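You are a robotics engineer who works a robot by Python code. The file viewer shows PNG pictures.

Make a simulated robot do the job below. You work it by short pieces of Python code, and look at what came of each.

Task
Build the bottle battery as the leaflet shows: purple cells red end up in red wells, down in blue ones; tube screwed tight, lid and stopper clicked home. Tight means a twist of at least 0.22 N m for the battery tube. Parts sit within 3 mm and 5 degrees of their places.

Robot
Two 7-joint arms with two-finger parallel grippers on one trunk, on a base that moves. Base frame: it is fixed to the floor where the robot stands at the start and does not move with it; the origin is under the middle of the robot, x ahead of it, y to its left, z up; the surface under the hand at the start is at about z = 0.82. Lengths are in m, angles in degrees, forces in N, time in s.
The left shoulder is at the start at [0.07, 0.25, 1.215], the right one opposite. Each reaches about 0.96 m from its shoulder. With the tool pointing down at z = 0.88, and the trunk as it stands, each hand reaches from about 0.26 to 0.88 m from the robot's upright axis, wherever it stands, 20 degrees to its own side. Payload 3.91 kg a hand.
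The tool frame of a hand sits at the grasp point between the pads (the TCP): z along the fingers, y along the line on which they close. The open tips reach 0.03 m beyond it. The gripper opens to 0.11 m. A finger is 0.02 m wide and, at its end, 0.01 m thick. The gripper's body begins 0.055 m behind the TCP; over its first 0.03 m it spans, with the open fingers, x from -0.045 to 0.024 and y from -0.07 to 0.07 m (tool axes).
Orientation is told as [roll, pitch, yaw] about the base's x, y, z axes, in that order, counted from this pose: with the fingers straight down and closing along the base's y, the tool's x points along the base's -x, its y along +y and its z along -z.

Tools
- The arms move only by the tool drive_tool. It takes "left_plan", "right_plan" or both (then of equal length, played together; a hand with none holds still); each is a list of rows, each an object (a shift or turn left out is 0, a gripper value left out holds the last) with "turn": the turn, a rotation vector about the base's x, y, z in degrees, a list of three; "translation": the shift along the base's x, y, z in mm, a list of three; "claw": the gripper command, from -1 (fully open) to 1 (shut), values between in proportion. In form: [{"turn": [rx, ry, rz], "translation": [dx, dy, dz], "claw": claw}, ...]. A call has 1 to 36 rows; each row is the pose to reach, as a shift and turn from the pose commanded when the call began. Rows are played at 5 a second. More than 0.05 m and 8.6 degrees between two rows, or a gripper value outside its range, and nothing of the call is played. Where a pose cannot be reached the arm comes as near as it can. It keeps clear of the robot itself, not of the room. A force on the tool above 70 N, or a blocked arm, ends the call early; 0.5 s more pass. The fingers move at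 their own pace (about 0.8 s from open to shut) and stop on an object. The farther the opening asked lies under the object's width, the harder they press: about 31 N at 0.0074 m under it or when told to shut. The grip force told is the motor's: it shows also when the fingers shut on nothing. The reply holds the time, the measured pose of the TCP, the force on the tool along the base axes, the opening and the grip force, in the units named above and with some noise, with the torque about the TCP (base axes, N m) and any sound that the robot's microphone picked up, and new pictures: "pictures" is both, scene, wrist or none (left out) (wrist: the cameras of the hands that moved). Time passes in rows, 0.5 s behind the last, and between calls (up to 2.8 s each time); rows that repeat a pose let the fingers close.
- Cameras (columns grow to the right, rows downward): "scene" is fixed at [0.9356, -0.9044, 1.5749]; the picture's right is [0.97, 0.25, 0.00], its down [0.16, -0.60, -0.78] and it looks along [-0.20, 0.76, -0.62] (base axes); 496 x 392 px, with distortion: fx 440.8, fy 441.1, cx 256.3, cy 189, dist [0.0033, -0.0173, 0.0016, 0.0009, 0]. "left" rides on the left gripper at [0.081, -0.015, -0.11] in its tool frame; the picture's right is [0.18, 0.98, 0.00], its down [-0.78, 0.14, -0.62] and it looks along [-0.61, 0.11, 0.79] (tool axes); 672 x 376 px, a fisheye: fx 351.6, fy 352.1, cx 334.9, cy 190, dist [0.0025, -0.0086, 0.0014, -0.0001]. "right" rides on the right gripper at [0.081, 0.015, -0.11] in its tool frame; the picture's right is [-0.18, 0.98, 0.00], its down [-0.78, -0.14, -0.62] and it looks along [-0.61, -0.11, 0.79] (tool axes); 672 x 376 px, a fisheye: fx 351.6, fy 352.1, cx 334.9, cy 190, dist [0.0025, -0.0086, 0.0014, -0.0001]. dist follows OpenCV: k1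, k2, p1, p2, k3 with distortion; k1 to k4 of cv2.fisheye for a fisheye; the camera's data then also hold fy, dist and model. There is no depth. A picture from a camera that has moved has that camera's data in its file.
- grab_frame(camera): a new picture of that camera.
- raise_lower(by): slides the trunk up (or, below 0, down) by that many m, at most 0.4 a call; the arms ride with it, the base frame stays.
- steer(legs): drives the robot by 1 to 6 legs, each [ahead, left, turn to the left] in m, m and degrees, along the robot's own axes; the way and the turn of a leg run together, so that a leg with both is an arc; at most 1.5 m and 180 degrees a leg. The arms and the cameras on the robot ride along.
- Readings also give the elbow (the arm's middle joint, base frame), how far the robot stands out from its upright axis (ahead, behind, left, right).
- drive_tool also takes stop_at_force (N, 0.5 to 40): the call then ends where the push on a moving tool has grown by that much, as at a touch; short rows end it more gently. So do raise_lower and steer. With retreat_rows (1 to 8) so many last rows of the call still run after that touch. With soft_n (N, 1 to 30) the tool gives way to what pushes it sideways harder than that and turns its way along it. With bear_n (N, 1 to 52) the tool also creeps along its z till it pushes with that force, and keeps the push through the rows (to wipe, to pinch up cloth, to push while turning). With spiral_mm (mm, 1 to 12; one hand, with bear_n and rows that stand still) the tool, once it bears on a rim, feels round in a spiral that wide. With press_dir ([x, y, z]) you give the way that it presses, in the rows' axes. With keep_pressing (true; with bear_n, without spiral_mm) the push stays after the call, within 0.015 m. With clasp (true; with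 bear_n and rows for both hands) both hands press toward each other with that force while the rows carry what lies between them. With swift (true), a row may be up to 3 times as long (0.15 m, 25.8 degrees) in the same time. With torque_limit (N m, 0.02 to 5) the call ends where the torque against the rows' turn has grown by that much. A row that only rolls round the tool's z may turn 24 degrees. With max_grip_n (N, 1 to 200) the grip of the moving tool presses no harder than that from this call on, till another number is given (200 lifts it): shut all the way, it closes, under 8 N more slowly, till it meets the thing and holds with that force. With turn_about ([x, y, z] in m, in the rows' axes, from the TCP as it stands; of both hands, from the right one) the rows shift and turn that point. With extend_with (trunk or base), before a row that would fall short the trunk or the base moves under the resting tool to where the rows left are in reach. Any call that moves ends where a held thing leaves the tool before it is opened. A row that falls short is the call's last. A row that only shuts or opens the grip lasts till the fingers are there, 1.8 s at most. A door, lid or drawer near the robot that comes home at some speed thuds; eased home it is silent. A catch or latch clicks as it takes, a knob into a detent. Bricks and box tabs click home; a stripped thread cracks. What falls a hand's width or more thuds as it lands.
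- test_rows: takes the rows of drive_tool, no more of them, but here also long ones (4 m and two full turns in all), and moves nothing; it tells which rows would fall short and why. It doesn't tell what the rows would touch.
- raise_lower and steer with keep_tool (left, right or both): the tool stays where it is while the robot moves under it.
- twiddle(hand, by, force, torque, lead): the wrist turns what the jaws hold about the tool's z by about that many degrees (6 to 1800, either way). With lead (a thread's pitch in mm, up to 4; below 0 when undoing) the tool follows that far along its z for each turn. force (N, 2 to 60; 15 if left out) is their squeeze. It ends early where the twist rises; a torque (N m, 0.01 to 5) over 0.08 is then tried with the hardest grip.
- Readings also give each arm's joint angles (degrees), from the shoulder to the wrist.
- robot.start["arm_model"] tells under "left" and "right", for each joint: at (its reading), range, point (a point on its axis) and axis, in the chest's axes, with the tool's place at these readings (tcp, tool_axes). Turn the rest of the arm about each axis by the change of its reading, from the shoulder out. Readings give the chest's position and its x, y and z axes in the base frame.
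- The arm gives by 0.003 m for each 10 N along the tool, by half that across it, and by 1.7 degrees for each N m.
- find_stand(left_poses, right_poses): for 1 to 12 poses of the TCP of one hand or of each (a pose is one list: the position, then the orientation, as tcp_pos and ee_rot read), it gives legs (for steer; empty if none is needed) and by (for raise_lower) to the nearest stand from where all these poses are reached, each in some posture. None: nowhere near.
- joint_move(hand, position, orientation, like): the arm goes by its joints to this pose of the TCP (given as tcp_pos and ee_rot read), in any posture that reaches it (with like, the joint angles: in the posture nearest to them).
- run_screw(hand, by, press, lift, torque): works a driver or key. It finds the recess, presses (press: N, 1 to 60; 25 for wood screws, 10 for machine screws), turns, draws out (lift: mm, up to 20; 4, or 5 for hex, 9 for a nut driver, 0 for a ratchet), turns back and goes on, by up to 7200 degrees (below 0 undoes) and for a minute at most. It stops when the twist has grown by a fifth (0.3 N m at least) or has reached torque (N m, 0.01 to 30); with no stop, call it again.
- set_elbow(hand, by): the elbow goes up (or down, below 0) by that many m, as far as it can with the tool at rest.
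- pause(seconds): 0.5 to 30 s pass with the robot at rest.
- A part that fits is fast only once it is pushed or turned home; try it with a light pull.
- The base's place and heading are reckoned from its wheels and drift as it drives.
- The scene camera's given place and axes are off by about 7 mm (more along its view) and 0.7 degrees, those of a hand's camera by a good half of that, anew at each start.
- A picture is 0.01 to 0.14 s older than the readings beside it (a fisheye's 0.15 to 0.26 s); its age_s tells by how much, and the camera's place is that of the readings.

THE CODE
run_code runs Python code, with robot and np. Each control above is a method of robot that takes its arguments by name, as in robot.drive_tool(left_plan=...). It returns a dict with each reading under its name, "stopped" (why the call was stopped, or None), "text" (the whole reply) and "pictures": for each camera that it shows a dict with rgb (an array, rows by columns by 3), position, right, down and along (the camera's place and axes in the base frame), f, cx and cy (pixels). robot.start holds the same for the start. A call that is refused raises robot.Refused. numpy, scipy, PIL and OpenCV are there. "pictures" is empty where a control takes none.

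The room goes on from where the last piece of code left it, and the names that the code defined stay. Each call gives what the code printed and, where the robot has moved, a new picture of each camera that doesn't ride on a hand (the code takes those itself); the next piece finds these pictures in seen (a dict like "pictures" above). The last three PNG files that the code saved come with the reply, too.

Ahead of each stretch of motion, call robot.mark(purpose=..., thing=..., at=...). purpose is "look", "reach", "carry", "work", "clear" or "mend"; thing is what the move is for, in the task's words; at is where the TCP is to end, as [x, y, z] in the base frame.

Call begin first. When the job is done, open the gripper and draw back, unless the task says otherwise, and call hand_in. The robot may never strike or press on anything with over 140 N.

Request:
begin()

```text
The code runs in /workdir/runs/start0.
time: 0.0
left_tcp_pos: [0.4973, 0.2376, 1.1261]
left_ee_rot: [0.0, 0.1, 0.0]
left_contact_force: [-0.3, 0.4, -0.4]
left_moment: [-0.03, -0.01, 0.02]
left_opening: 0.1099
left_finger_force: 0.1
left_joint angles: [76.2, 48.2, -55.8, 117.4, 92.6, -115.2, 67.0]
left_elbow: [0.3434, 0.5371, 1.1595]
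right_tcp_pos: [0.4384, -0.2418, 1.0919]
right_ee_rot: [0.0, 0.2, 0.0]
right_contact_force: [0.5, -0.2, -1.0]
right_moment: [0.0, -0.01, 0.01]
right_opening: 0.11
right_finger_force: 0.1
right_joint angles: [67.2, 51.7, -50.4, 128.6, -88.1, 115.2, -107.6]
right_elbow: [0.3151, -0.5516, 1.1257]
trunk travel left (down, up): [-0.65, 0.29]
robot x, y, heading: [0.0027, 0.0036, 0.2]
stands out: [0.549, 0.29, 0.62, 0.636]
chest position: [0.0055, 0.0002, 1.2153]
chest axes: [[1.0, 0.0, -0.0035], [0.0, 1.0, 0.0001], [0.0035, -0.0001, 1.0]]
at 0 s; pictures: scene
```

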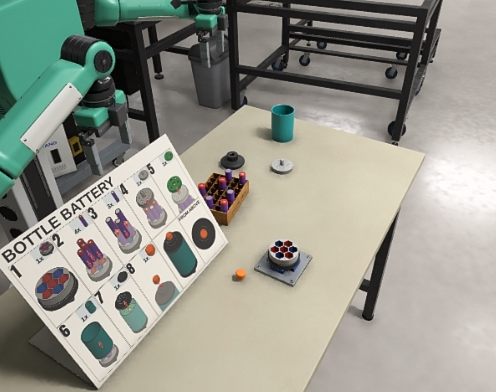

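```python
from PIL import Image
import cv2, json
print(robot.start.keys())
print({k:v for k,v in robot.start.items() if k not in('pictures','text')})
P={}
for c in ['scene','left','right']:
    r=robot.grab_frame(camera=c)
    p=r['pictures'][c]
    P[c]=p
    print(c,{k:v for k,v in p.items() if k!='rgb'})
    im=Image.fromarray(p['rgb'])
    s=3 if c=='scene' else 2
    im.resize((im.width*s,im.height*s),Image.LANCZOS).save(c+'.png')
```

```text
dict_keys(['stopped', 'text', 'time', 'left_tcp_pos', 'left_ee_rot', 'left_contact_force', 'left_moment', 'left_opening', 'left_finger_force', 'left_joint angles', 'left_elbow', 'right_tcp_pos', 'right_ee_rot', 'right_contact_force', 'right_moment', 'right_opening', 'right_finger_force', 'right_joint angles', 'right_elbow', 'trunk travel left (down, up)', 'robot x, y, heading', 'stands out', 'chest position', 'chest axes', 'pictures', 'arm_model'])
{'stopped': None, 'time': 0.0, 'left_tcp_pos': [0.4973, 0.2376, 1.1261], 'left_ee_rot': [0.0, 0.1, 0.0], 'left_contact_force': [-0.3, 0.4, -0.4], 'left_moment': [-0.03, -0.01, 0.02], 'left_opening': 0.1099, 'left_finger_force': 0.1, 'left_joint angles': [76.2, 48.2, -55.8, 117.4, 92.6, -115.2, 67.0], 'left_elbow': [0.3434, 0.5371, 1.1595], 'right_tcp_pos': [0.4384, -0.2418, 1.0919], 'right_ee_rot': [0.0, 0.2, 0.0], 'right_contact_force': [0.5, -0.2, -1.0], 'right_moment': [0.0, -0.01, 0.01], 'right_opening': 0.11, 'right_finger_force': 0.1, 'right_joint angles': [67.2, 51.7, -50.4, 128.6, -88.1, 115.2, -107.6], 'right_elbow': [0.3151, -0.5516, 1.1257], 'trunk travel left (down, up)': [-0.65, 0.29], 'robot x, y, heading': [0.0027, 0.0036, 0.2], 'stands out': [0.549, 0.29, 0.62, 0.636], 'chest position': [0.0055, 0.0002, 1.2153], 'chest axes': [[1.0, 0.0, -0.0035], [0.0, 1.0, 0.0001],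 [0.0035, -0.0001, 1.0]], 'arm_model': {'left': {'at': [76.24, 48.24, -55.83, 117.43, 92.58, -115.21, 66.99], 'range': [[-66.0, 170.0], [-23.0, 147.0], [-147.0, 147.0], [2.0, 144.0], [-164.0, 164.0], [-115.0, 115.0], [-172.0, 172.0]], 'point': [[0.0657, 0.1745, 0.0006], [0.0657, 0.2501, 0.0006], [0.1434, 0.3396, -0.0182], [0.3393, 0.5374, -0.0539], [0.3991, 0.447, -0.0023], [0.4875, 0.2375, 0.1054], [0.4878, 0.2375, 0.0504]], 'axis': [[0.0, -1.0, 0.0001], [0.2345, 0.0001, 0.9721], [-0.6474, -0.746, 0.1562], [0.2132, -0.374, -0.9026], [-0.3512, 0.8327, -0.4281], [-0.9204, -0.391, -0.0056], [-0.0061, 0.0, 1.0]], 'slides': [False, False, False, False, False, False, False], 'tcp': [0.4886, 0.2375, -0.0846], 'tool_axes': [[-1.0, -0.0001, -0.0061], [-0.0001, 1.0, 0.0], [0.0061, 0.0, -1.0]]}, 'right': {'at': [67.17, 51.73, -50.37, 128.62, -88.09, 115.18, -107.6], 'range': [[-66.0, 170.0], [-23.0, 147.0], [-147.0, 147.0], [2.0, 144.0], [-164.0, 164.0], [-115.0, 115.0], [-172.0, 172.0]], 'point': [[0.0657, -0.1743, 0.0006], [0.0657, -0.2499, 0.0006], [0.1343, -0.3441, -0.028], [0.3105, -0.5544, -0.0876], [0.3615, -0.4586, -0.0363], [0.4297, -0.2415, 0.0711], [0.43, -0.2415, 0.0161]], 'axis': [[0.0, -1.0, 0.0001], [-0.3847, -0.0001, -0.923], [0.5718, -0.7851, -0.2382], [-0.166, -0.3951, 0.9035], [0.271, 0.8627, 0.427], [-0.9532, 0.3023, -0.006], [0.0062, -0.0002, -1.0]], 'slides': [False, False, False, False, False, False, False], 'tcp': [0.4309, -0.2416, -0.1189], 'tool_axes': [[-1.0, 0.0, -0.0062], [0.0, 1.0, -0.0002], [0.0062, -0.0002, -1.0]]}}}
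scene {'position': array([ 0.9356, -0.9044,  1.5749]), 'right': array([0.9673, 0.2538, 0.    ]), 'down': array([ 0.1584, -0.6037, -0.7813]), 'along': array([-0.1983,  0.7558, -0.6241]), 'f': 440.8, 'cx': 256.3, 'cy': 189.0, 'fy': 441.1, 'dist': array([ 0.0033, -0.0173,  0.0016,  0.0009,  0.    ]), 'model': 'radial', 'age_s': 0.091}
left {'position': array([0.4146, 0.2228, 1.2359]), 'right': array([-1.784e-01,  9.840e-01,  8.000e-04]), 'down': array([0.776 , 0.1401, 0.6149]), 'along': array([ 0.605 ,  0.1103, -0.7886]), 'f': 351.6, 'cx': 334.9, 'cy': 190.0, 'fy': 352.1, 'dist': array([ 0.0025, -0.0086,  0.0014, -0.0001]), 'model': 'fisheye', 'age_s': 0.223}
right {'position': array([ 0.358 , -0.2269,  1.2033]), 'right': array([1.783e-01, 9.840e-01, 7.000e-04]), 'down': array([ 0.7761, -0.1411,  0.6147]), 'along': array([ 0.6049, -0.109 , -0.7887]), 'f': 351.6, 'cx': 334.9, 'cy': 190.0, 'fy': 352.1, 'dist': array([ 0.0025, -0.0086,  0.0014, -0.0001]), 'model': 'fisheye', 'age_s': 0.242}
at 0 s; pictures: scene.png, left.png, right.png
```

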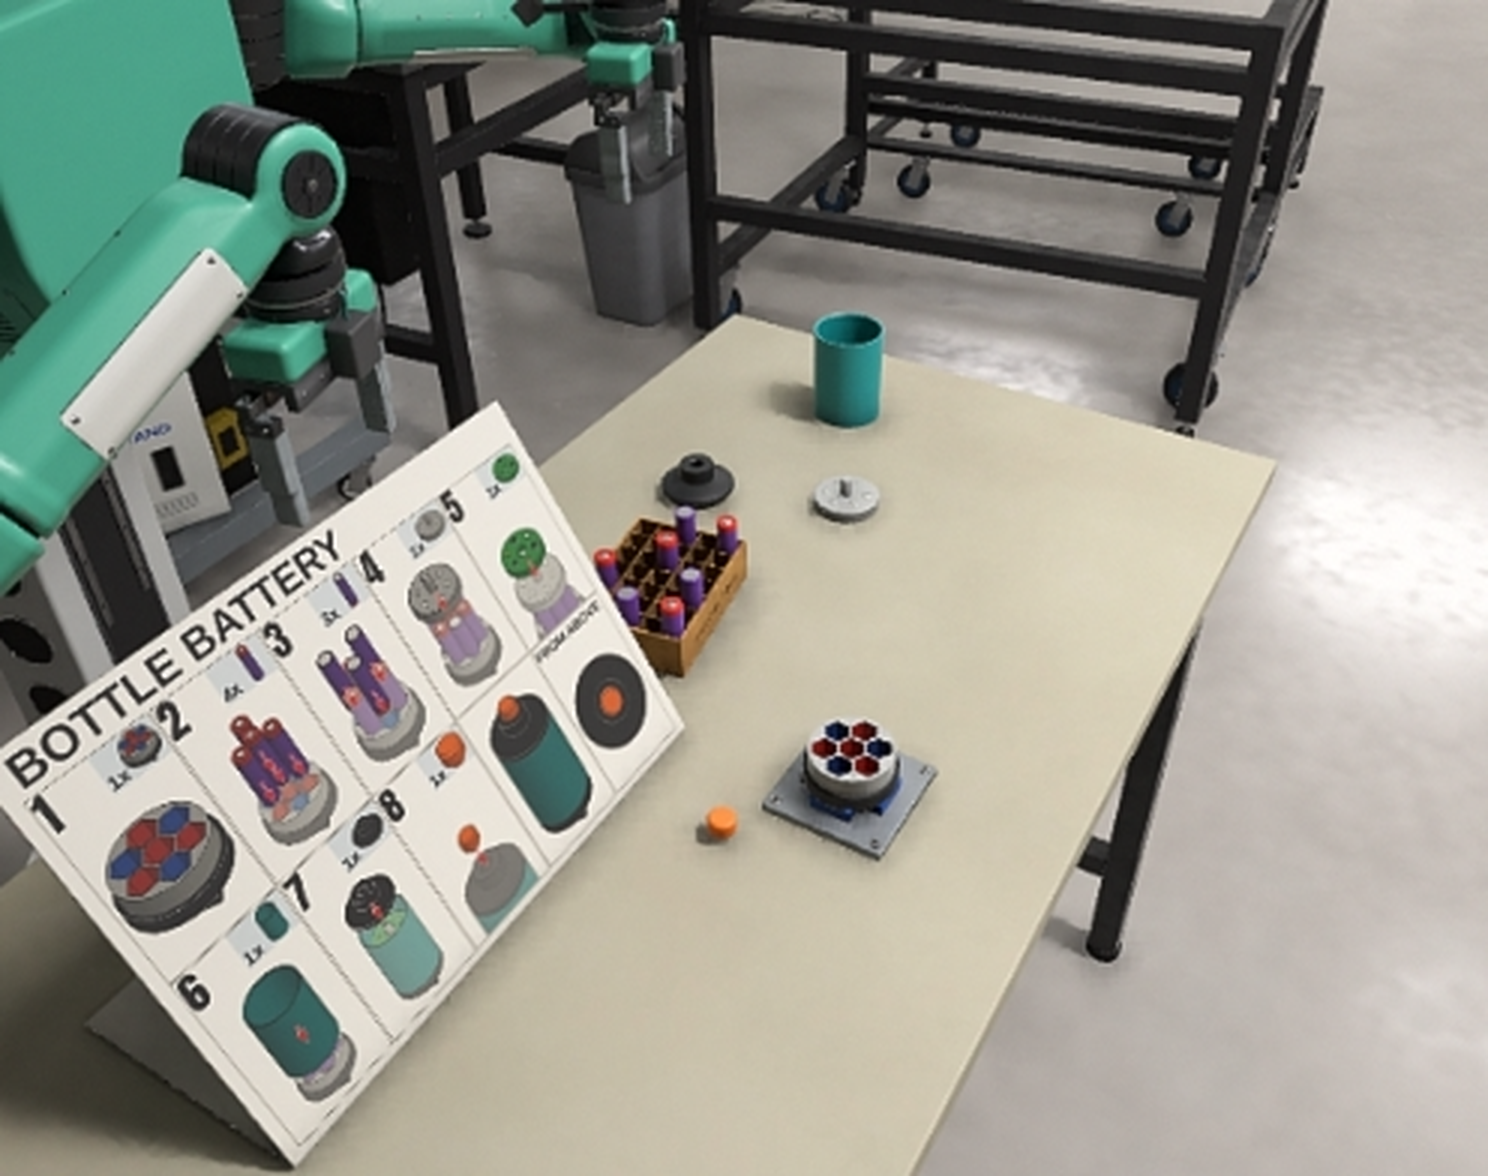

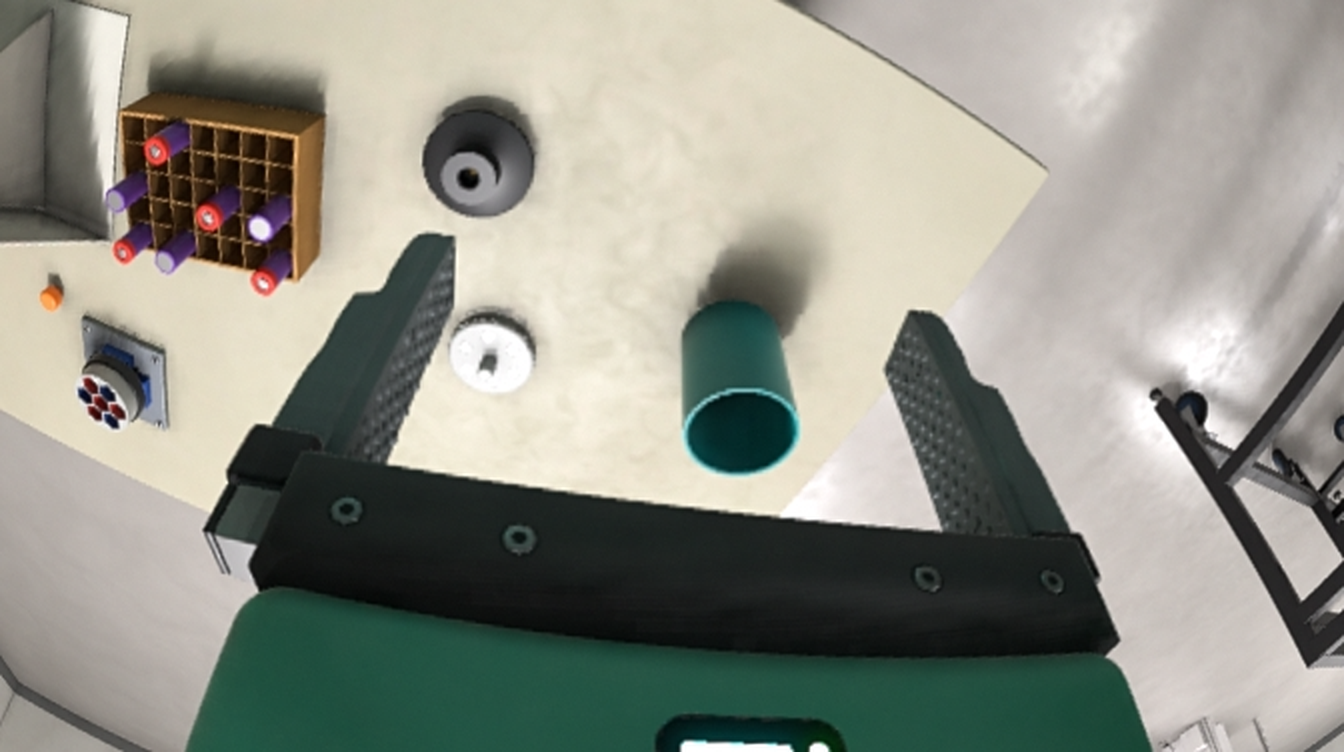

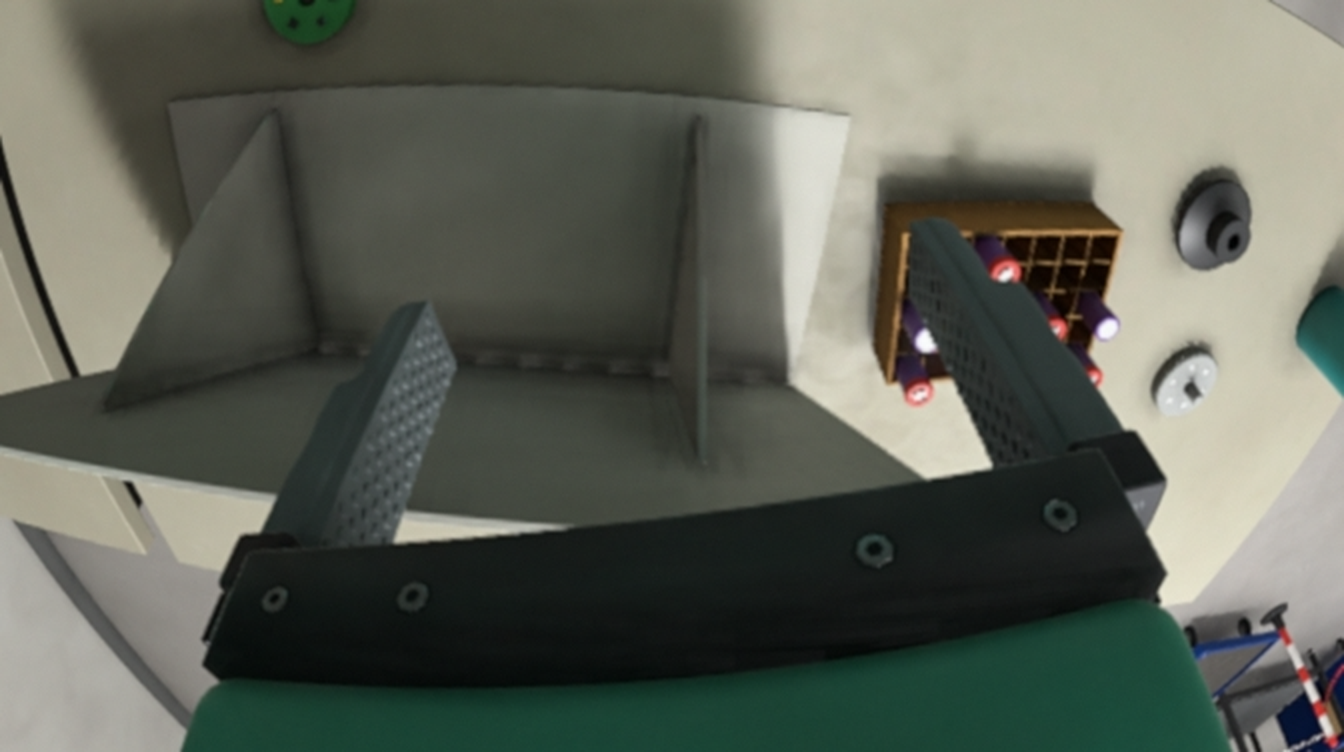

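```python
def avg(c,n=8):
    a=[];
    for i in range(n):
        p=robot.grab_frame(camera=c)['pictures'][c]
        a.append(p['rgb'].astype(float))
    p=dict(p); p['rgb']=np.mean(a,0).clip(0,255).astype(np.uint8); p['f64']=np.mean(a,0)
    return p
def crop(p,box,s,name):
    im=Image.fromarray(p['rgb']).crop(box)
    im.resize((int(im.width*s),int(im.height*s)),Image.BICUBIC).save(name)
S0=avg('scene',12); L0=avg('left',8); R0=avg('right',8)
src=np.float32([[-8,252],[166,133.5],[228.5,242.5],[98,389]])
dst=np.float32([[0,0],[1500,0],[1500,1000],[0,1000]])
H=cv2.getPerspectiveTransform(src,dst)
w=cv2.warpPerspective(S0['rgb'],H,(1500,1000),flags=cv2.INTER_LANCZOS4)
Image.fromarray(w).save('leaf.png')
crop(S0,(190,90,330,300),6,'a.png')
crop(L0,(0,0,420,250),3.5,'b.png')
```

```text
at 0 s; pictures: leaf.png, a.png, b.png
```

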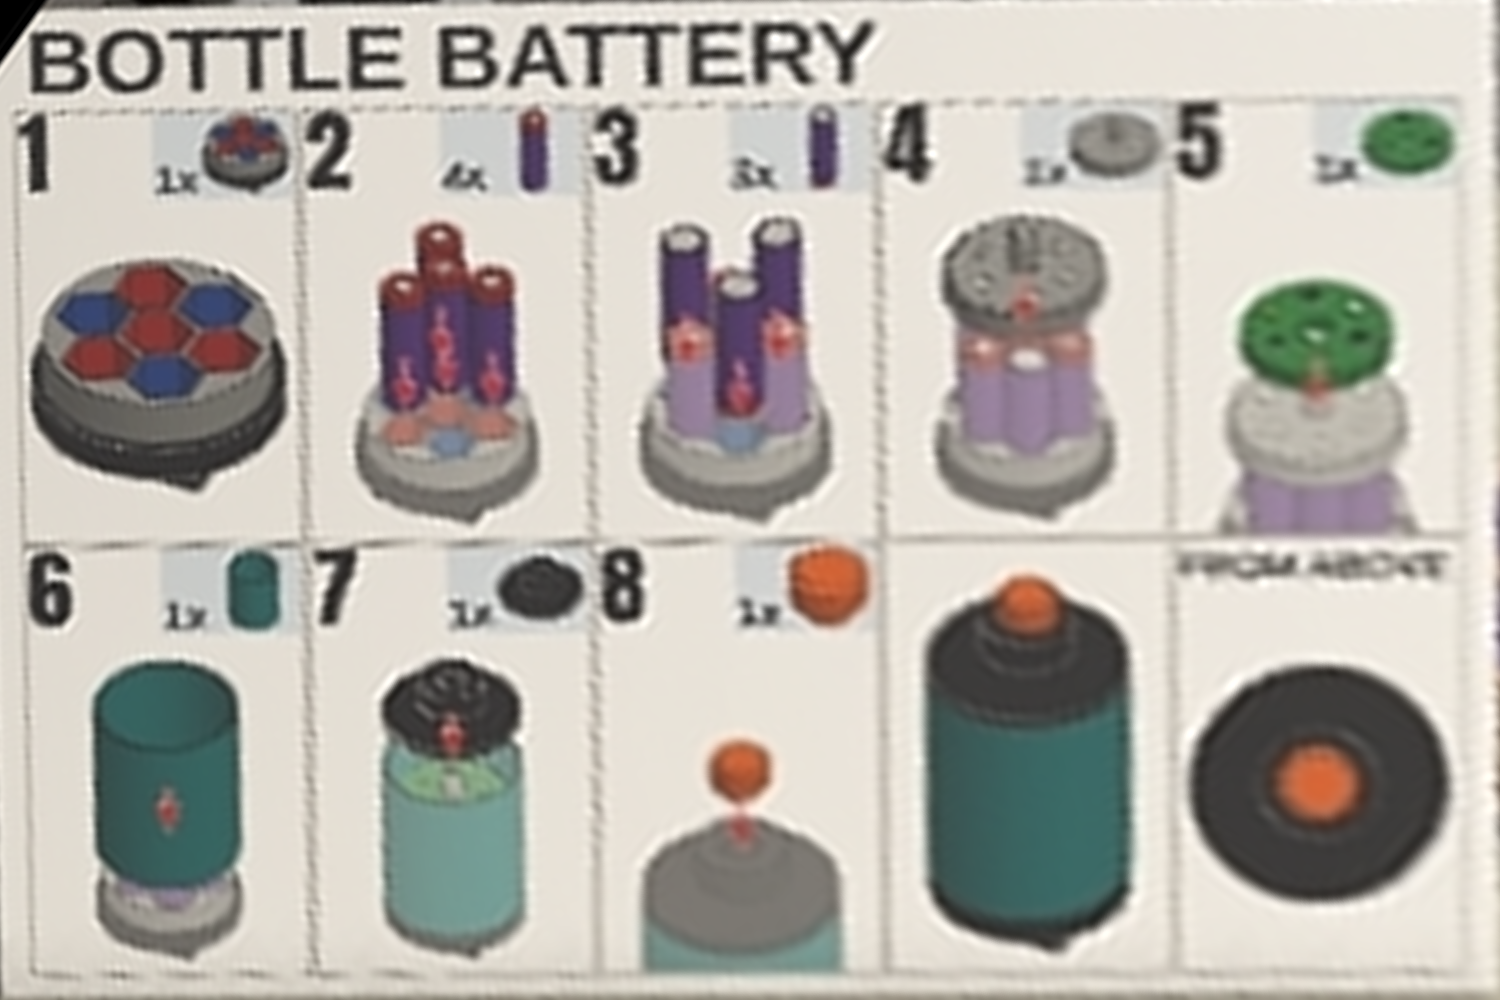

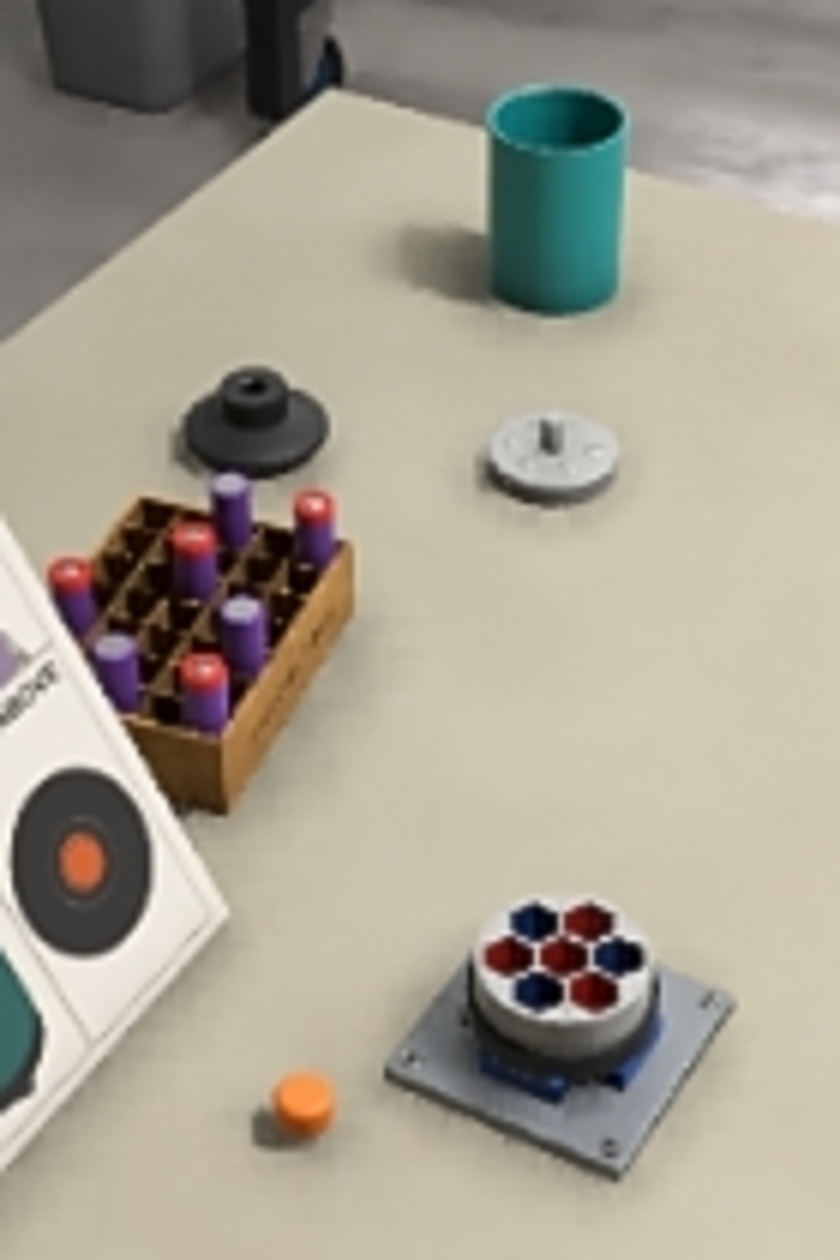

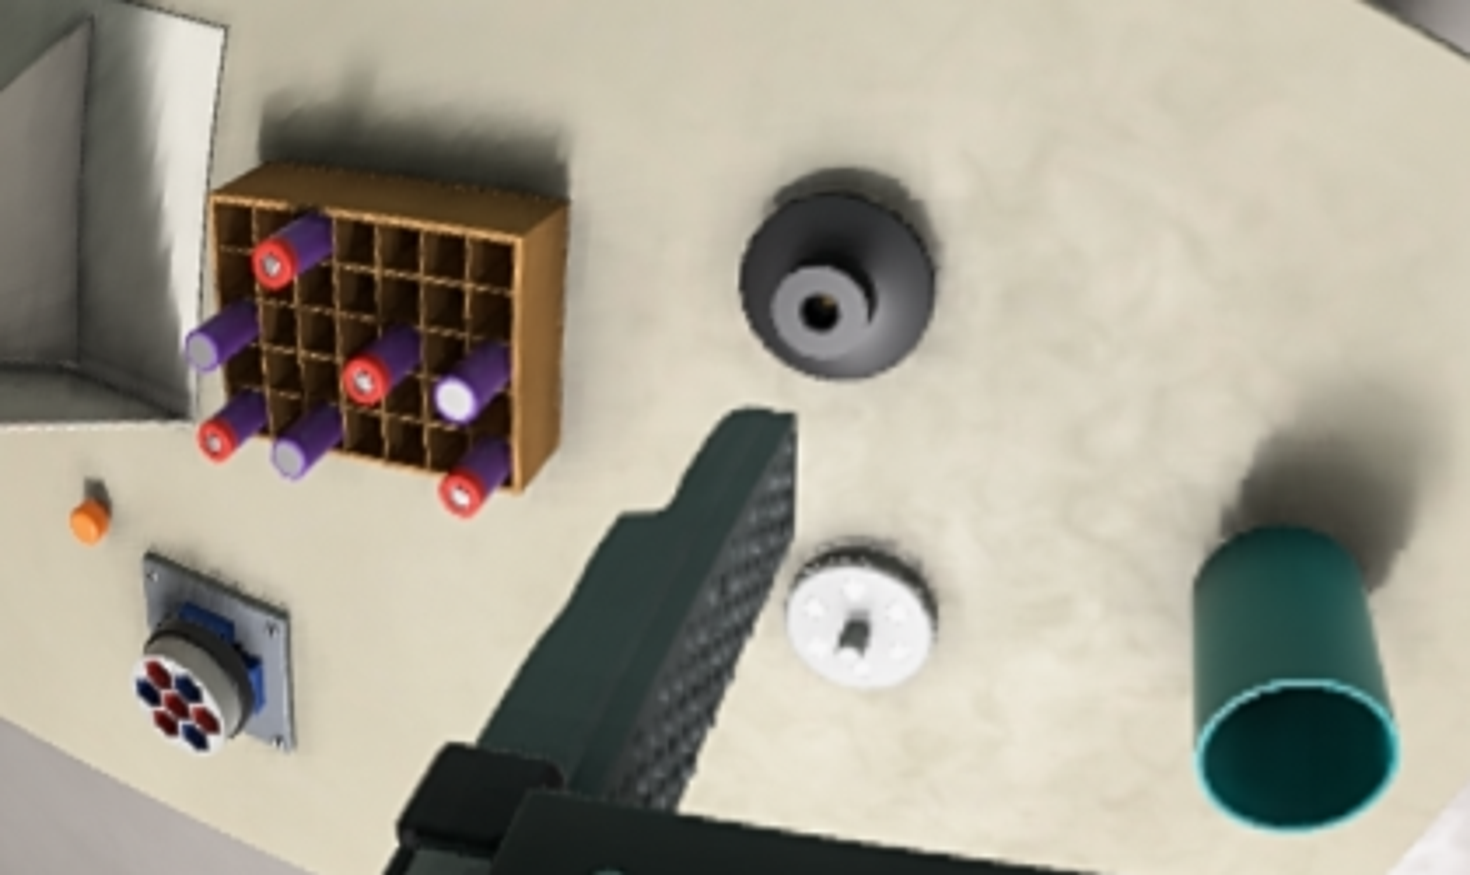

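```python
from scipy.spatial.transform import Rotation as Rot
from scipy.optimize import least_squares
def Kof(p): return np.array([[p['f'],0,p['cx']],[0,p['fy'],p['cy']],[0,0,1.]])
def Rof(p):
    M=np.array([p['right'],p['down'],p['along']],float).T
    u,s,vt=np.linalg.svd(M); return u@vt
def ray(p,uv):
    uv=np.array(uv,float).reshape(-1,1,2)
    if p['model']=='fisheye': n=cv2.fisheye.undistortPoints(uv,Kof(p),np.array(p['dist'],float))
    else: n=cv2.undistortPoints(uv,Kof(p),np.array(p['dist'],float))
    n=n.reshape(-1,2); d=np.c_[n,np.ones(len(n))]@Rof(p).T
    d/=np.linalg.norm(d,axis=1)[:,None]
    return d[0] if len(d)==1 else d
def proj(p,X):
    X=np.array(X,float).reshape(-1,3); c=(X-p['position'])@Rof(p)
    if p['model']=='fisheye':
        r=np.hypot(c[:,0],c[:,1]); th=np.arctan2(r,c[:,2]); k=p['dist']
        td=th*(1+k[0]*th**2+k[1]*th**4+k[2]*th**6+k[3]*th**8)
        s=td/np.maximum(r,1e-12)
        uv=np.c_[p['cx']+p['f']*s*c[:,0],p['cy']+p['fy']*s*c[:,1]]
    else:
        uv=cv2.projectPoints(c,np.zeros(3),np.zeros(3),Kof(p),np.array(p['dist'],float))[0].reshape(-1,2)
    return uv[0] if len(uv)==1 else uv
def onz(p,uv,z):
    d=ray(p,uv); d=np.atleast_2d(d); X=p['position']+d*((z-p['position'][2])/d[:,2])[:,None]
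    return X[0] if len(X)==1 else X
def tri(obs):
    A=np.zeros((3,3));b=np.zeros(3)
    for p,uv in obs:
        d=ray(p,uv);M=np.eye(3)-np.outer(d,d);A+=M;b+=M@p['position']
    X=np.linalg.solve(A,b)
    return X,[np.round(proj(p,X)-np.array(uv),1).tolist() for p,uv in obs]
np.set_printoptions(precision=4,suppress=True,linewidth=160)
sa=lambda x,y:(190+x/6-.5,90+y/6-.5)
lb=lambda x,y:(x/3.5-.5,y/3.5-.5)
pts={'cA_red':(sa(70,572),lb(272,265)),'cB_neg':(sa(114,647),lb(203,351)),'cC_red':(sa(203,668),lb(215,441)),'cD_neg':(sa(242,607),lb(289,459)),
'cE_red':(sa(193,535),lb(364,381)),'cF_neg':(sa(230,484),lb(455,399)),'cG_red':(sa(314,503),lb(461,495)),
'lidtop':(sa(254,381),lb(819,312)),'post':(sa(551,420),lb(849,650)),'tubetop':(sa(557,119),lb(1296,755)),'stop':(sa(304,1095),lb(88,526)),'well':(sa(564,957),lb(176,705)),
'pl1':(sa(410,1059),lb(152,574)),'pl2':(sa(709,1001),lb(281,741)),'tabcorner':(sa(333,90),(1046/2-.5,168/2-.5)),'crate1':(sa(352,543),lb(522,490)),'crate2':(sa(143,497),lb(521,238))}
for k,(a,b) in pts.items(): print(k,*tri([(S0,a),(L0,b)]))
print('green',onz(R0,(154,0),0.825), onz(R0,(132,1),0.825), onz(R0,(177,0),0.825))
for uv in [(166,133.5),(228.5,242.5),(98,389),(28,342)]: print(uv,onz(S0,uv,0.82))
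for uv in [(85,51),(424,57),(395,190),(160,176)]: print(uv,onz(R0,uv,0.82))
print(tri([(S0,(166,133.5)),(R0,(500,260))]))
crop(S0,(245,225,325,295),14,'a.png')
crop(L0,(10,120,110,230),10,'b.png')
crop(R0,(100,0,220,60),8,'c.png')
```

```text
cA_red [ 0.5701 -0.0786  0.8761] [[-0.9, 0.1], [0.7, 1.5]]
cB_neg [ 0.6062 -0.1226  0.8773] [[-0.7, 0.1], [0.6, 1.2]]
cC_red [ 0.6464 -0.1264  0.8776] [[-0.6, 0.1], [0.4, 0.9]]
cD_neg [ 0.6504 -0.0855  0.8785] [[-0.5, 0.2], [0.4, 0.9]]
cE_red [ 0.614  -0.0412  0.8768] [[-0.6, 0.1], [0.5, 1.0]]
cF_neg [ 0.6182 -0.0008  0.8765] [[-0.5, 0.2], [0.4, 1.0]]
cG_red [ 0.6588 -0.0044  0.8762] [[-0.3, 0.1], [0.3, 0.7]]
lidtop [0.5873 0.1295 0.8414] [[-0.6, 0.2], [0.5, 1.5]]
post [0.7367 0.1436 0.8357] [[0.1, -0.0], [-0.1, -0.1]]
tubetop [0.7001 0.3195 0.9041] [[0.2, -0.2], [-0.3, -0.8]]
stop [ 0.7373 -0.2922  0.8285] [[-0.4, 0.1], [0.2, 0.5]]
well [ 0.8205 -0.2304  0.8603] [[-0.3, 0.1], [0.2, 0.3]]
pl1 [ 0.7689 -0.2588  0.8206] [[-0.4, 0.1], [0.2, 0.4]]
pl2 [ 0.8734 -0.1995  0.8196] [[0.2, -0.1], [-0.1, -0.2]]
tabcorner [0.5166 0.5184 0.793 ] [[-0.5, 0.4], [0.5, 1.5]]
crate1 [0.6724 0.0075 0.8476] [[-0.4, 0.2], [0.3, 0.8]]
crate2 [0.5677 0.0169 0.847 ] [[-1.0, 0.2], [0.8, 2.0]]
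green [ 0.3491 -0.4294  0.825 ] [ 0.3395 -0.4575  0.825 ] [ 0.3591 -0.4019  0.825 ]
(166, 133.5) [0.3374 0.2154 0.82  ]
(228.5, 242.5) [ 0.6835 -0.2044  0.82  ]
(98, 389) [ 0.5695 -0.6025  0.82  ]
(28, 342) [ 0.3913 -0.5545  0.82  ]
(85, 51) [ 0.372  -0.5555  0.82  ]
(424, 57) [ 0.4829 -0.147   0.82  ]
(395, 190) [ 0.667  -0.1973  0.82  ]
(160, 176) [ 0.5809 -0.5264  0.82  ]
(array([ 0.5345, -0.1526,  1.0691]), [[0.2, -0.4], [-1.0, -0.8]])
at 0 s; pictures: a.png, b.png, c.png
```

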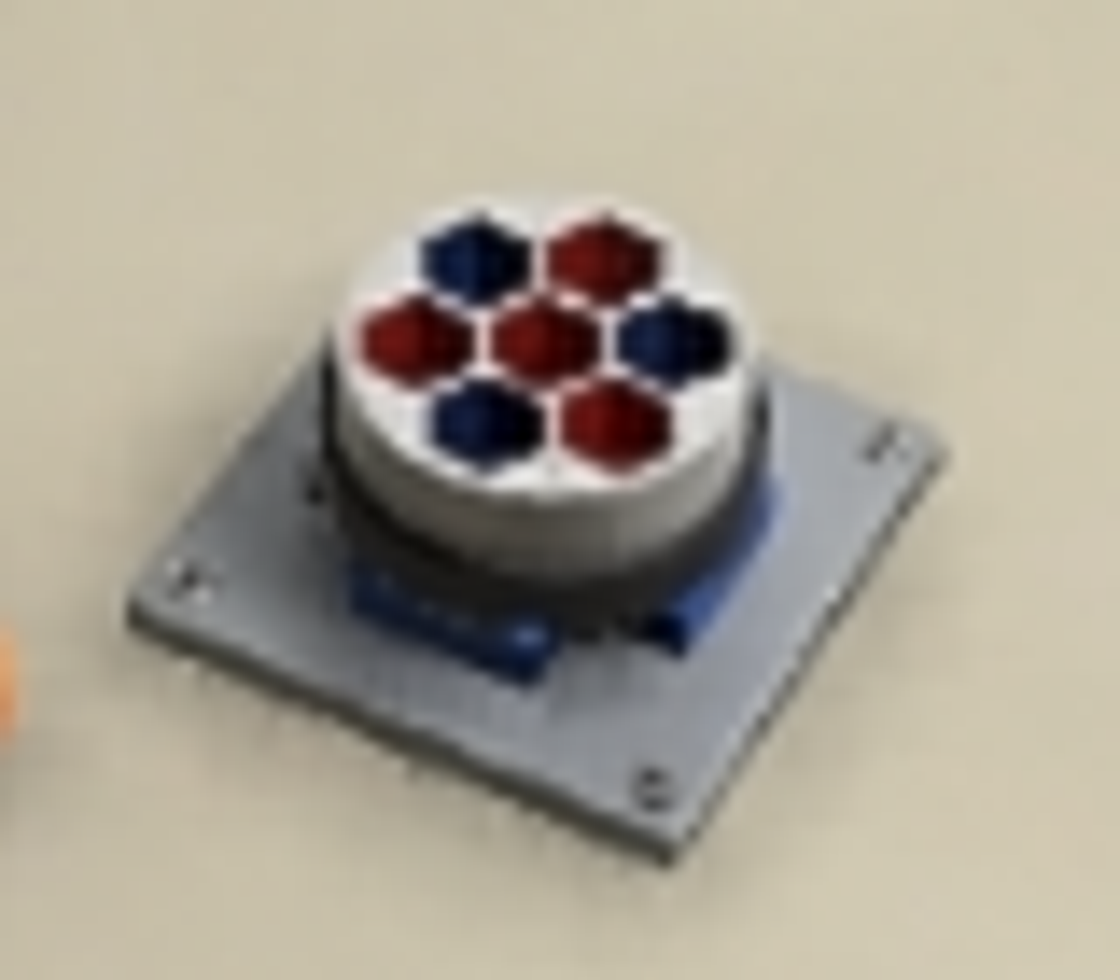

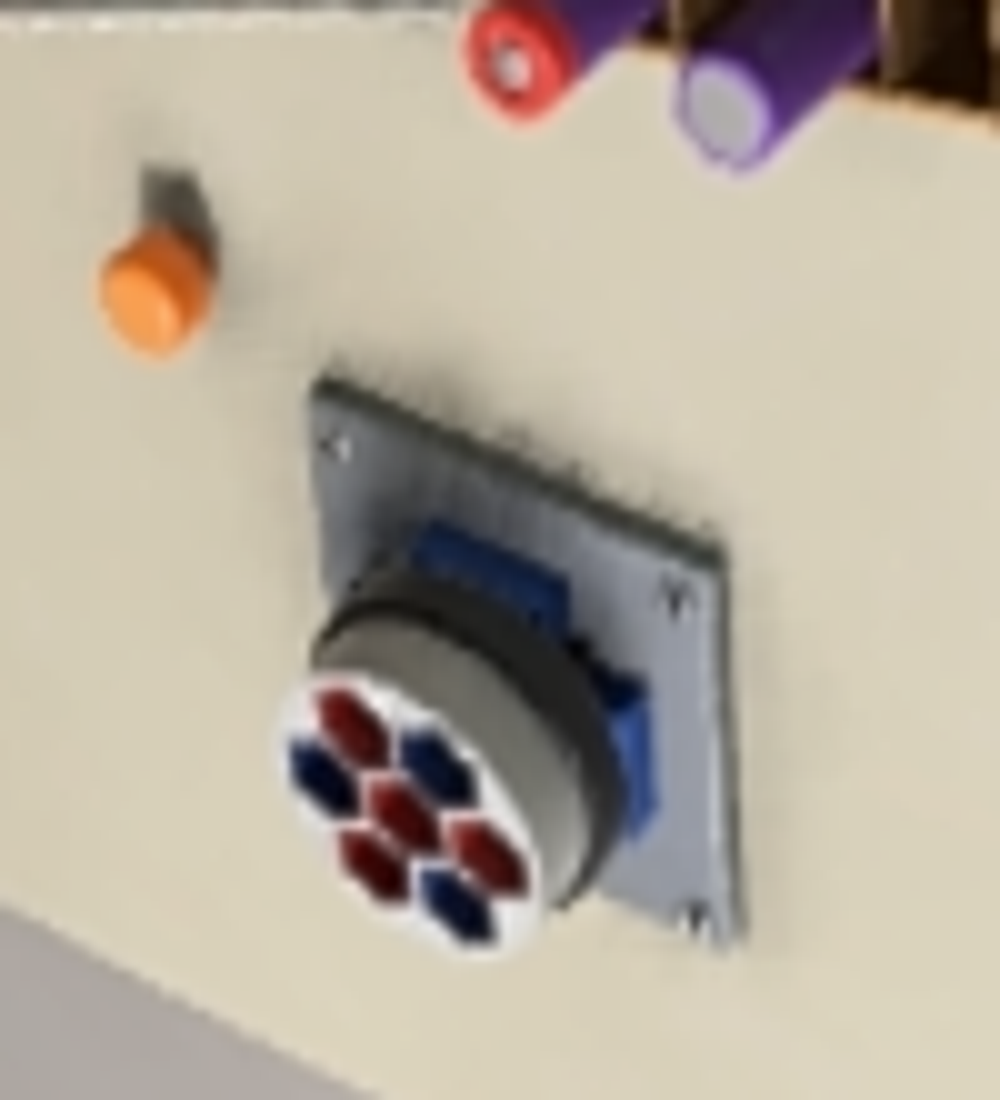

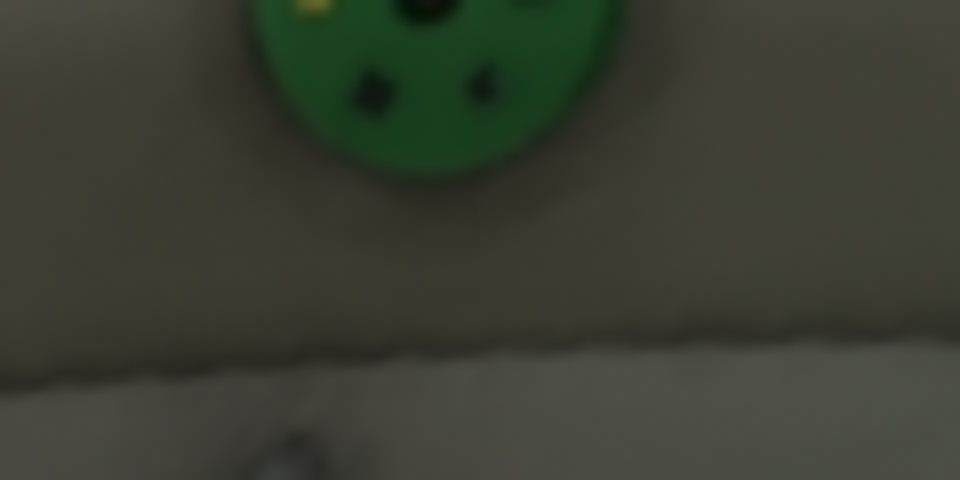

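```python
for uv in [(245,104.5),(182,152),(425,153),(304,391),(0,294),(352,302)]: print('S',uv,onz(S0,uv,0.812))
for uv in [(523,84),(388,0),(450,39),(395,255),(0,205),(105,255)]: print('L',uv,onz(L0,uv,0.812))
for uv in [(636,0),(671,21),(0,75),(36,185),(72,275)]: print('R',uv,onz(R0,uv,0.812))
crop(S0,(0,0,250,260),5,'a.png')
im=Image.fromarray(S0['rgb']).crop((50,40,160,190)).resize((880,1200),Image.BICUBIC)
from PIL import ImageDraw
d=ImageDraw.Draw(im)
T=np.array([0.4384,-0.2418,1.0919])
def mk(X,c):
    u,v=proj(S0,X); u=(u+.5-50)*8; v=(v+.5-40)*8; d.ellipse([u-4,v-4,u+4,v+4],fill=c)
mk(T,'red')
for s in(-1,1):
    mk(T+[0,s*.06,-.03],'yellow')
    for x in (0.045,-0.024):
        for z in (0.055,0.085): mk(T+[x,s*.07,z],'blue')
mk(T+[-.081,.015,.11],'magenta'); mk(T+[0,0,.19],'red')
im.save('b.png')
print(robot.find_stand(left_poses=[[0.82,-0.23,0.90,0,0,-16],[0.82,-0.23,1.06,0,0,-16],[0.606,-0.122,0.895,0,0,-106],[0.70,0.32,0.9,0,0,0]],right_poses=[[0.349,-0.429,0.845,0,0,0],[0.82,-0.23,0.95,0,0,0]]))
```

```text
S (245, 104.5) [0.5279 0.4869 0.812 ]
S (182, 152) [0.4237 0.1387 0.812 ]
S (425, 153) [1.1516 0.3243 0.812 ]
S (304, 391) [ 0.9188 -0.5099  0.812 ]
S (0, 294) [ 0.2533 -0.4671  0.812 ]
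S (352, 302) [ 0.9836 -0.2965  0.812 ]
L (523, 84) [0.5108 0.5051 0.812 ]
L (388, 0) [0.4533 0.293  0.812 ]
L (450, 39) [0.4816 0.3801 0.812 ]
L (395, 255) [0.8686 0.4173 0.812 ]
L (0, 205) [ 0.9269 -0.498   0.812 ]
L (105, 255) [ 1.007  -0.1818  0.812 ]
R (636, 0) [0.4112 0.1769 0.812 ]
R (671, 21) [0.4345 0.2673 0.812 ]
R (0, 75) [ 0.3342 -0.765   0.812 ]
R (36, 185) [ 0.5466 -0.828   0.812 ]
R (72, 275) [ 0.7975 -0.9387  0.812 ]
{'stopped': None, 'text': 'legs: None\nby: None', 'legs': None, 'by': None, 'pictures': {}}
at 0 s; pictures: scene, a.png, b.png
```

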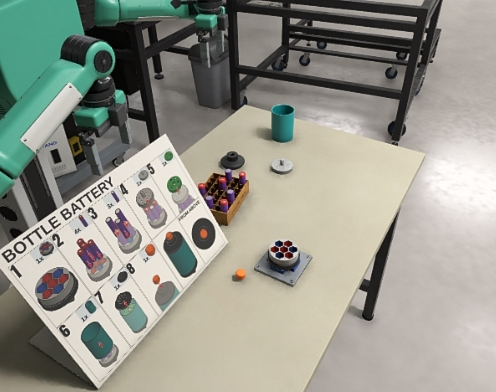

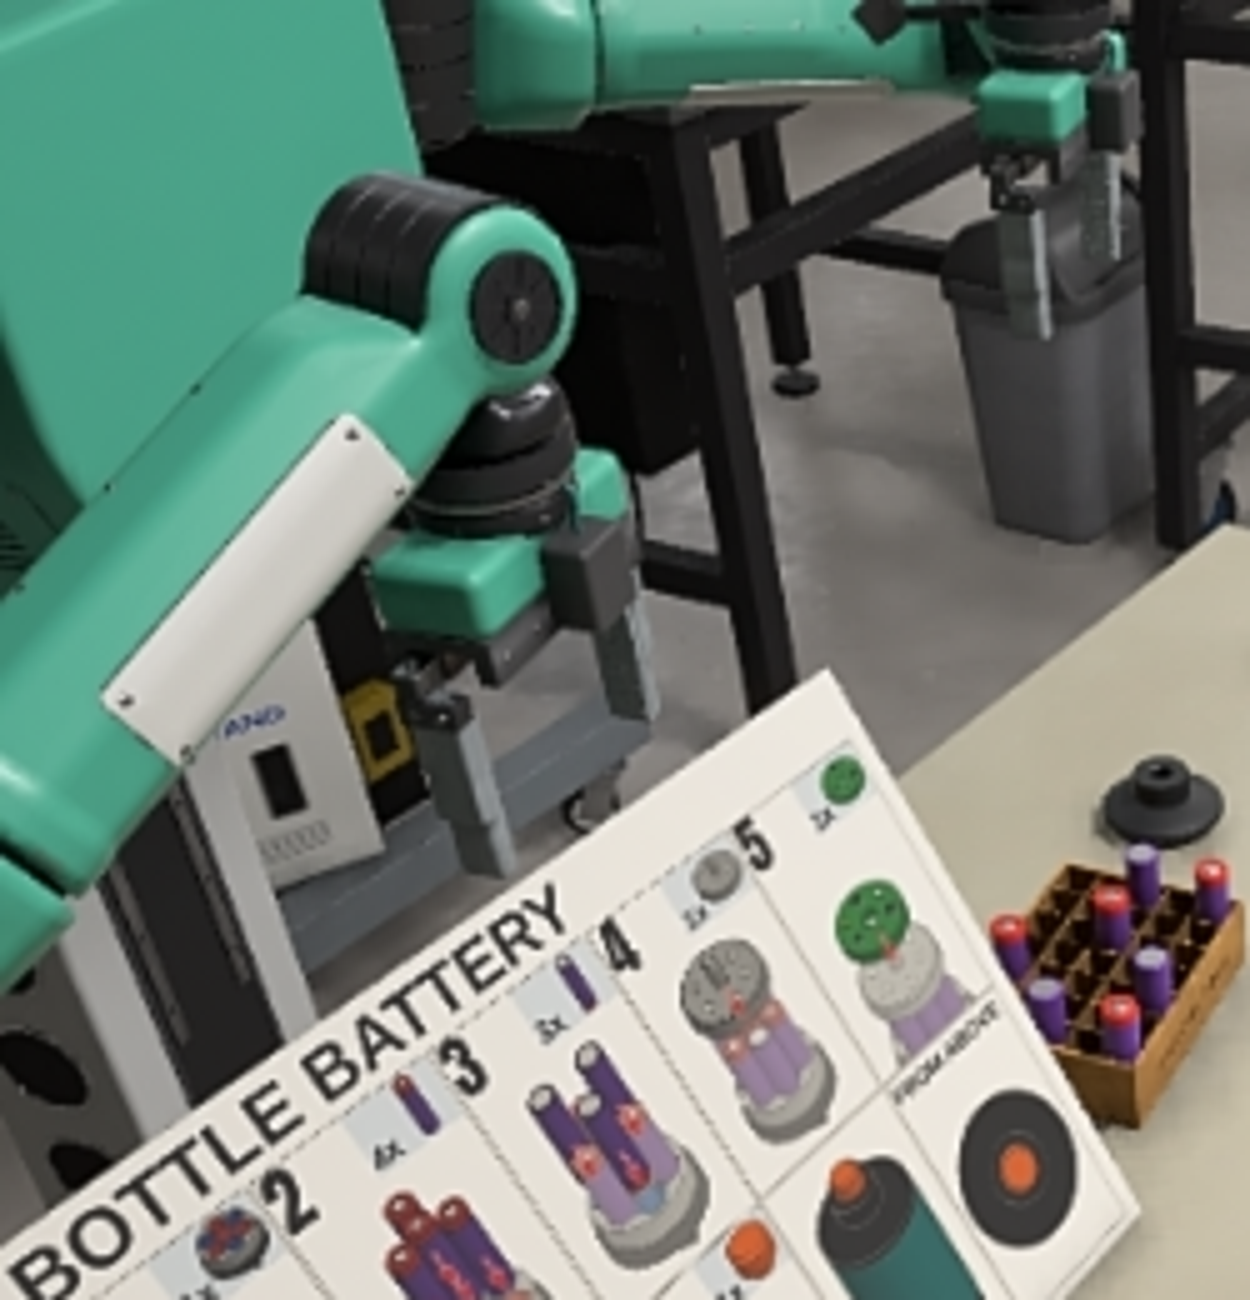

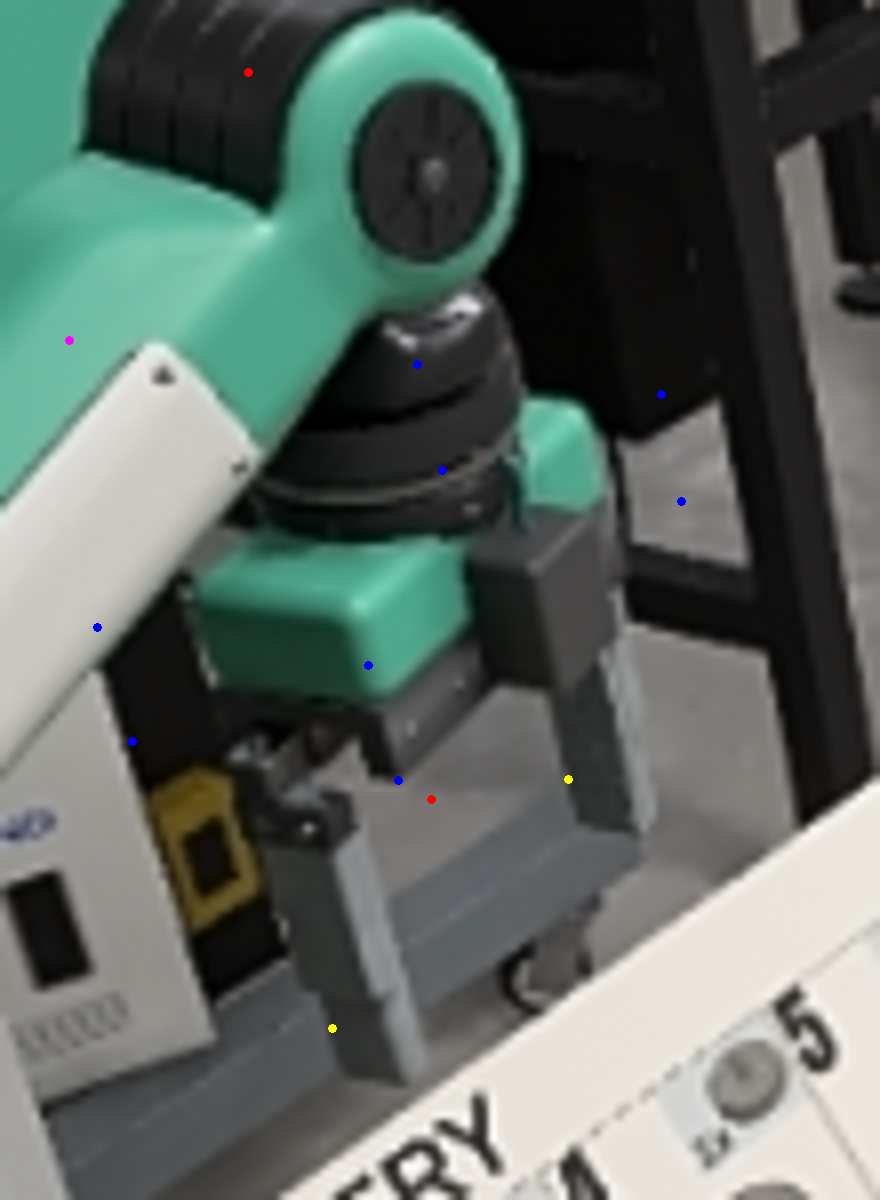

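```python
print(onz(S0,(118,163),0.04), onz(S0,(57,200),0.1), onz(S0,(370,318),0.0), onz(S0,(362,285),0.15), onz(S0,(155,140),0.1))
print(tri([(S0,(370,318)),(L0,(0,205))]))
for lp,rp in [([[0.82,-0.23,0.90,0,0,-105],[0.82,-0.23,1.06,0,0,-105],[0.606,-0.122,0.895,0,0,-105],[0.70,0.32,0.9,0,0,-15]],None),(None,[[0.349,-0.429,0.845,0,0,-15],[0.82,-0.23,0.95,0,0,0]])]:
    kw={}
    if lp: kw['left_poses']=lp
    if rp: kw['right_poses']=rp
    print(robot.find_stand(**kw)['text'])
crop(R0,(0,0,672,376),2,'a.png')
im=(np.clip((R0['f64']/255)**0.6*255,0,255)).astype(np.uint8); Image.fromarray(im).resize((1344,752),Image.BICUBIC).save('a.png')
crop(L0,(215,145,280,205),16,'b.png')
```

```text
[-0.4227  0.986   0.04  ] [-0.5138  0.5307  0.1   ] [1.1147 0.2877 0.    ] [1.0571 0.3259 0.15  ] [-0.2681  1.1948  0.1   ]
(array([ 0.9514, -0.4191,  0.87  ]), [[-37.6, 14.2], [10.5, 30.4]])
legs: [[0.075, 0.0, 0.0], [0.0, 0.0, -60.0]]
by: 0.0
legs: [[0.075, 0.0, 0.0], [0.0, 0.0, 15.0]]
by: 0.0
at 0 s; pictures: scene, a.png, b.png
```

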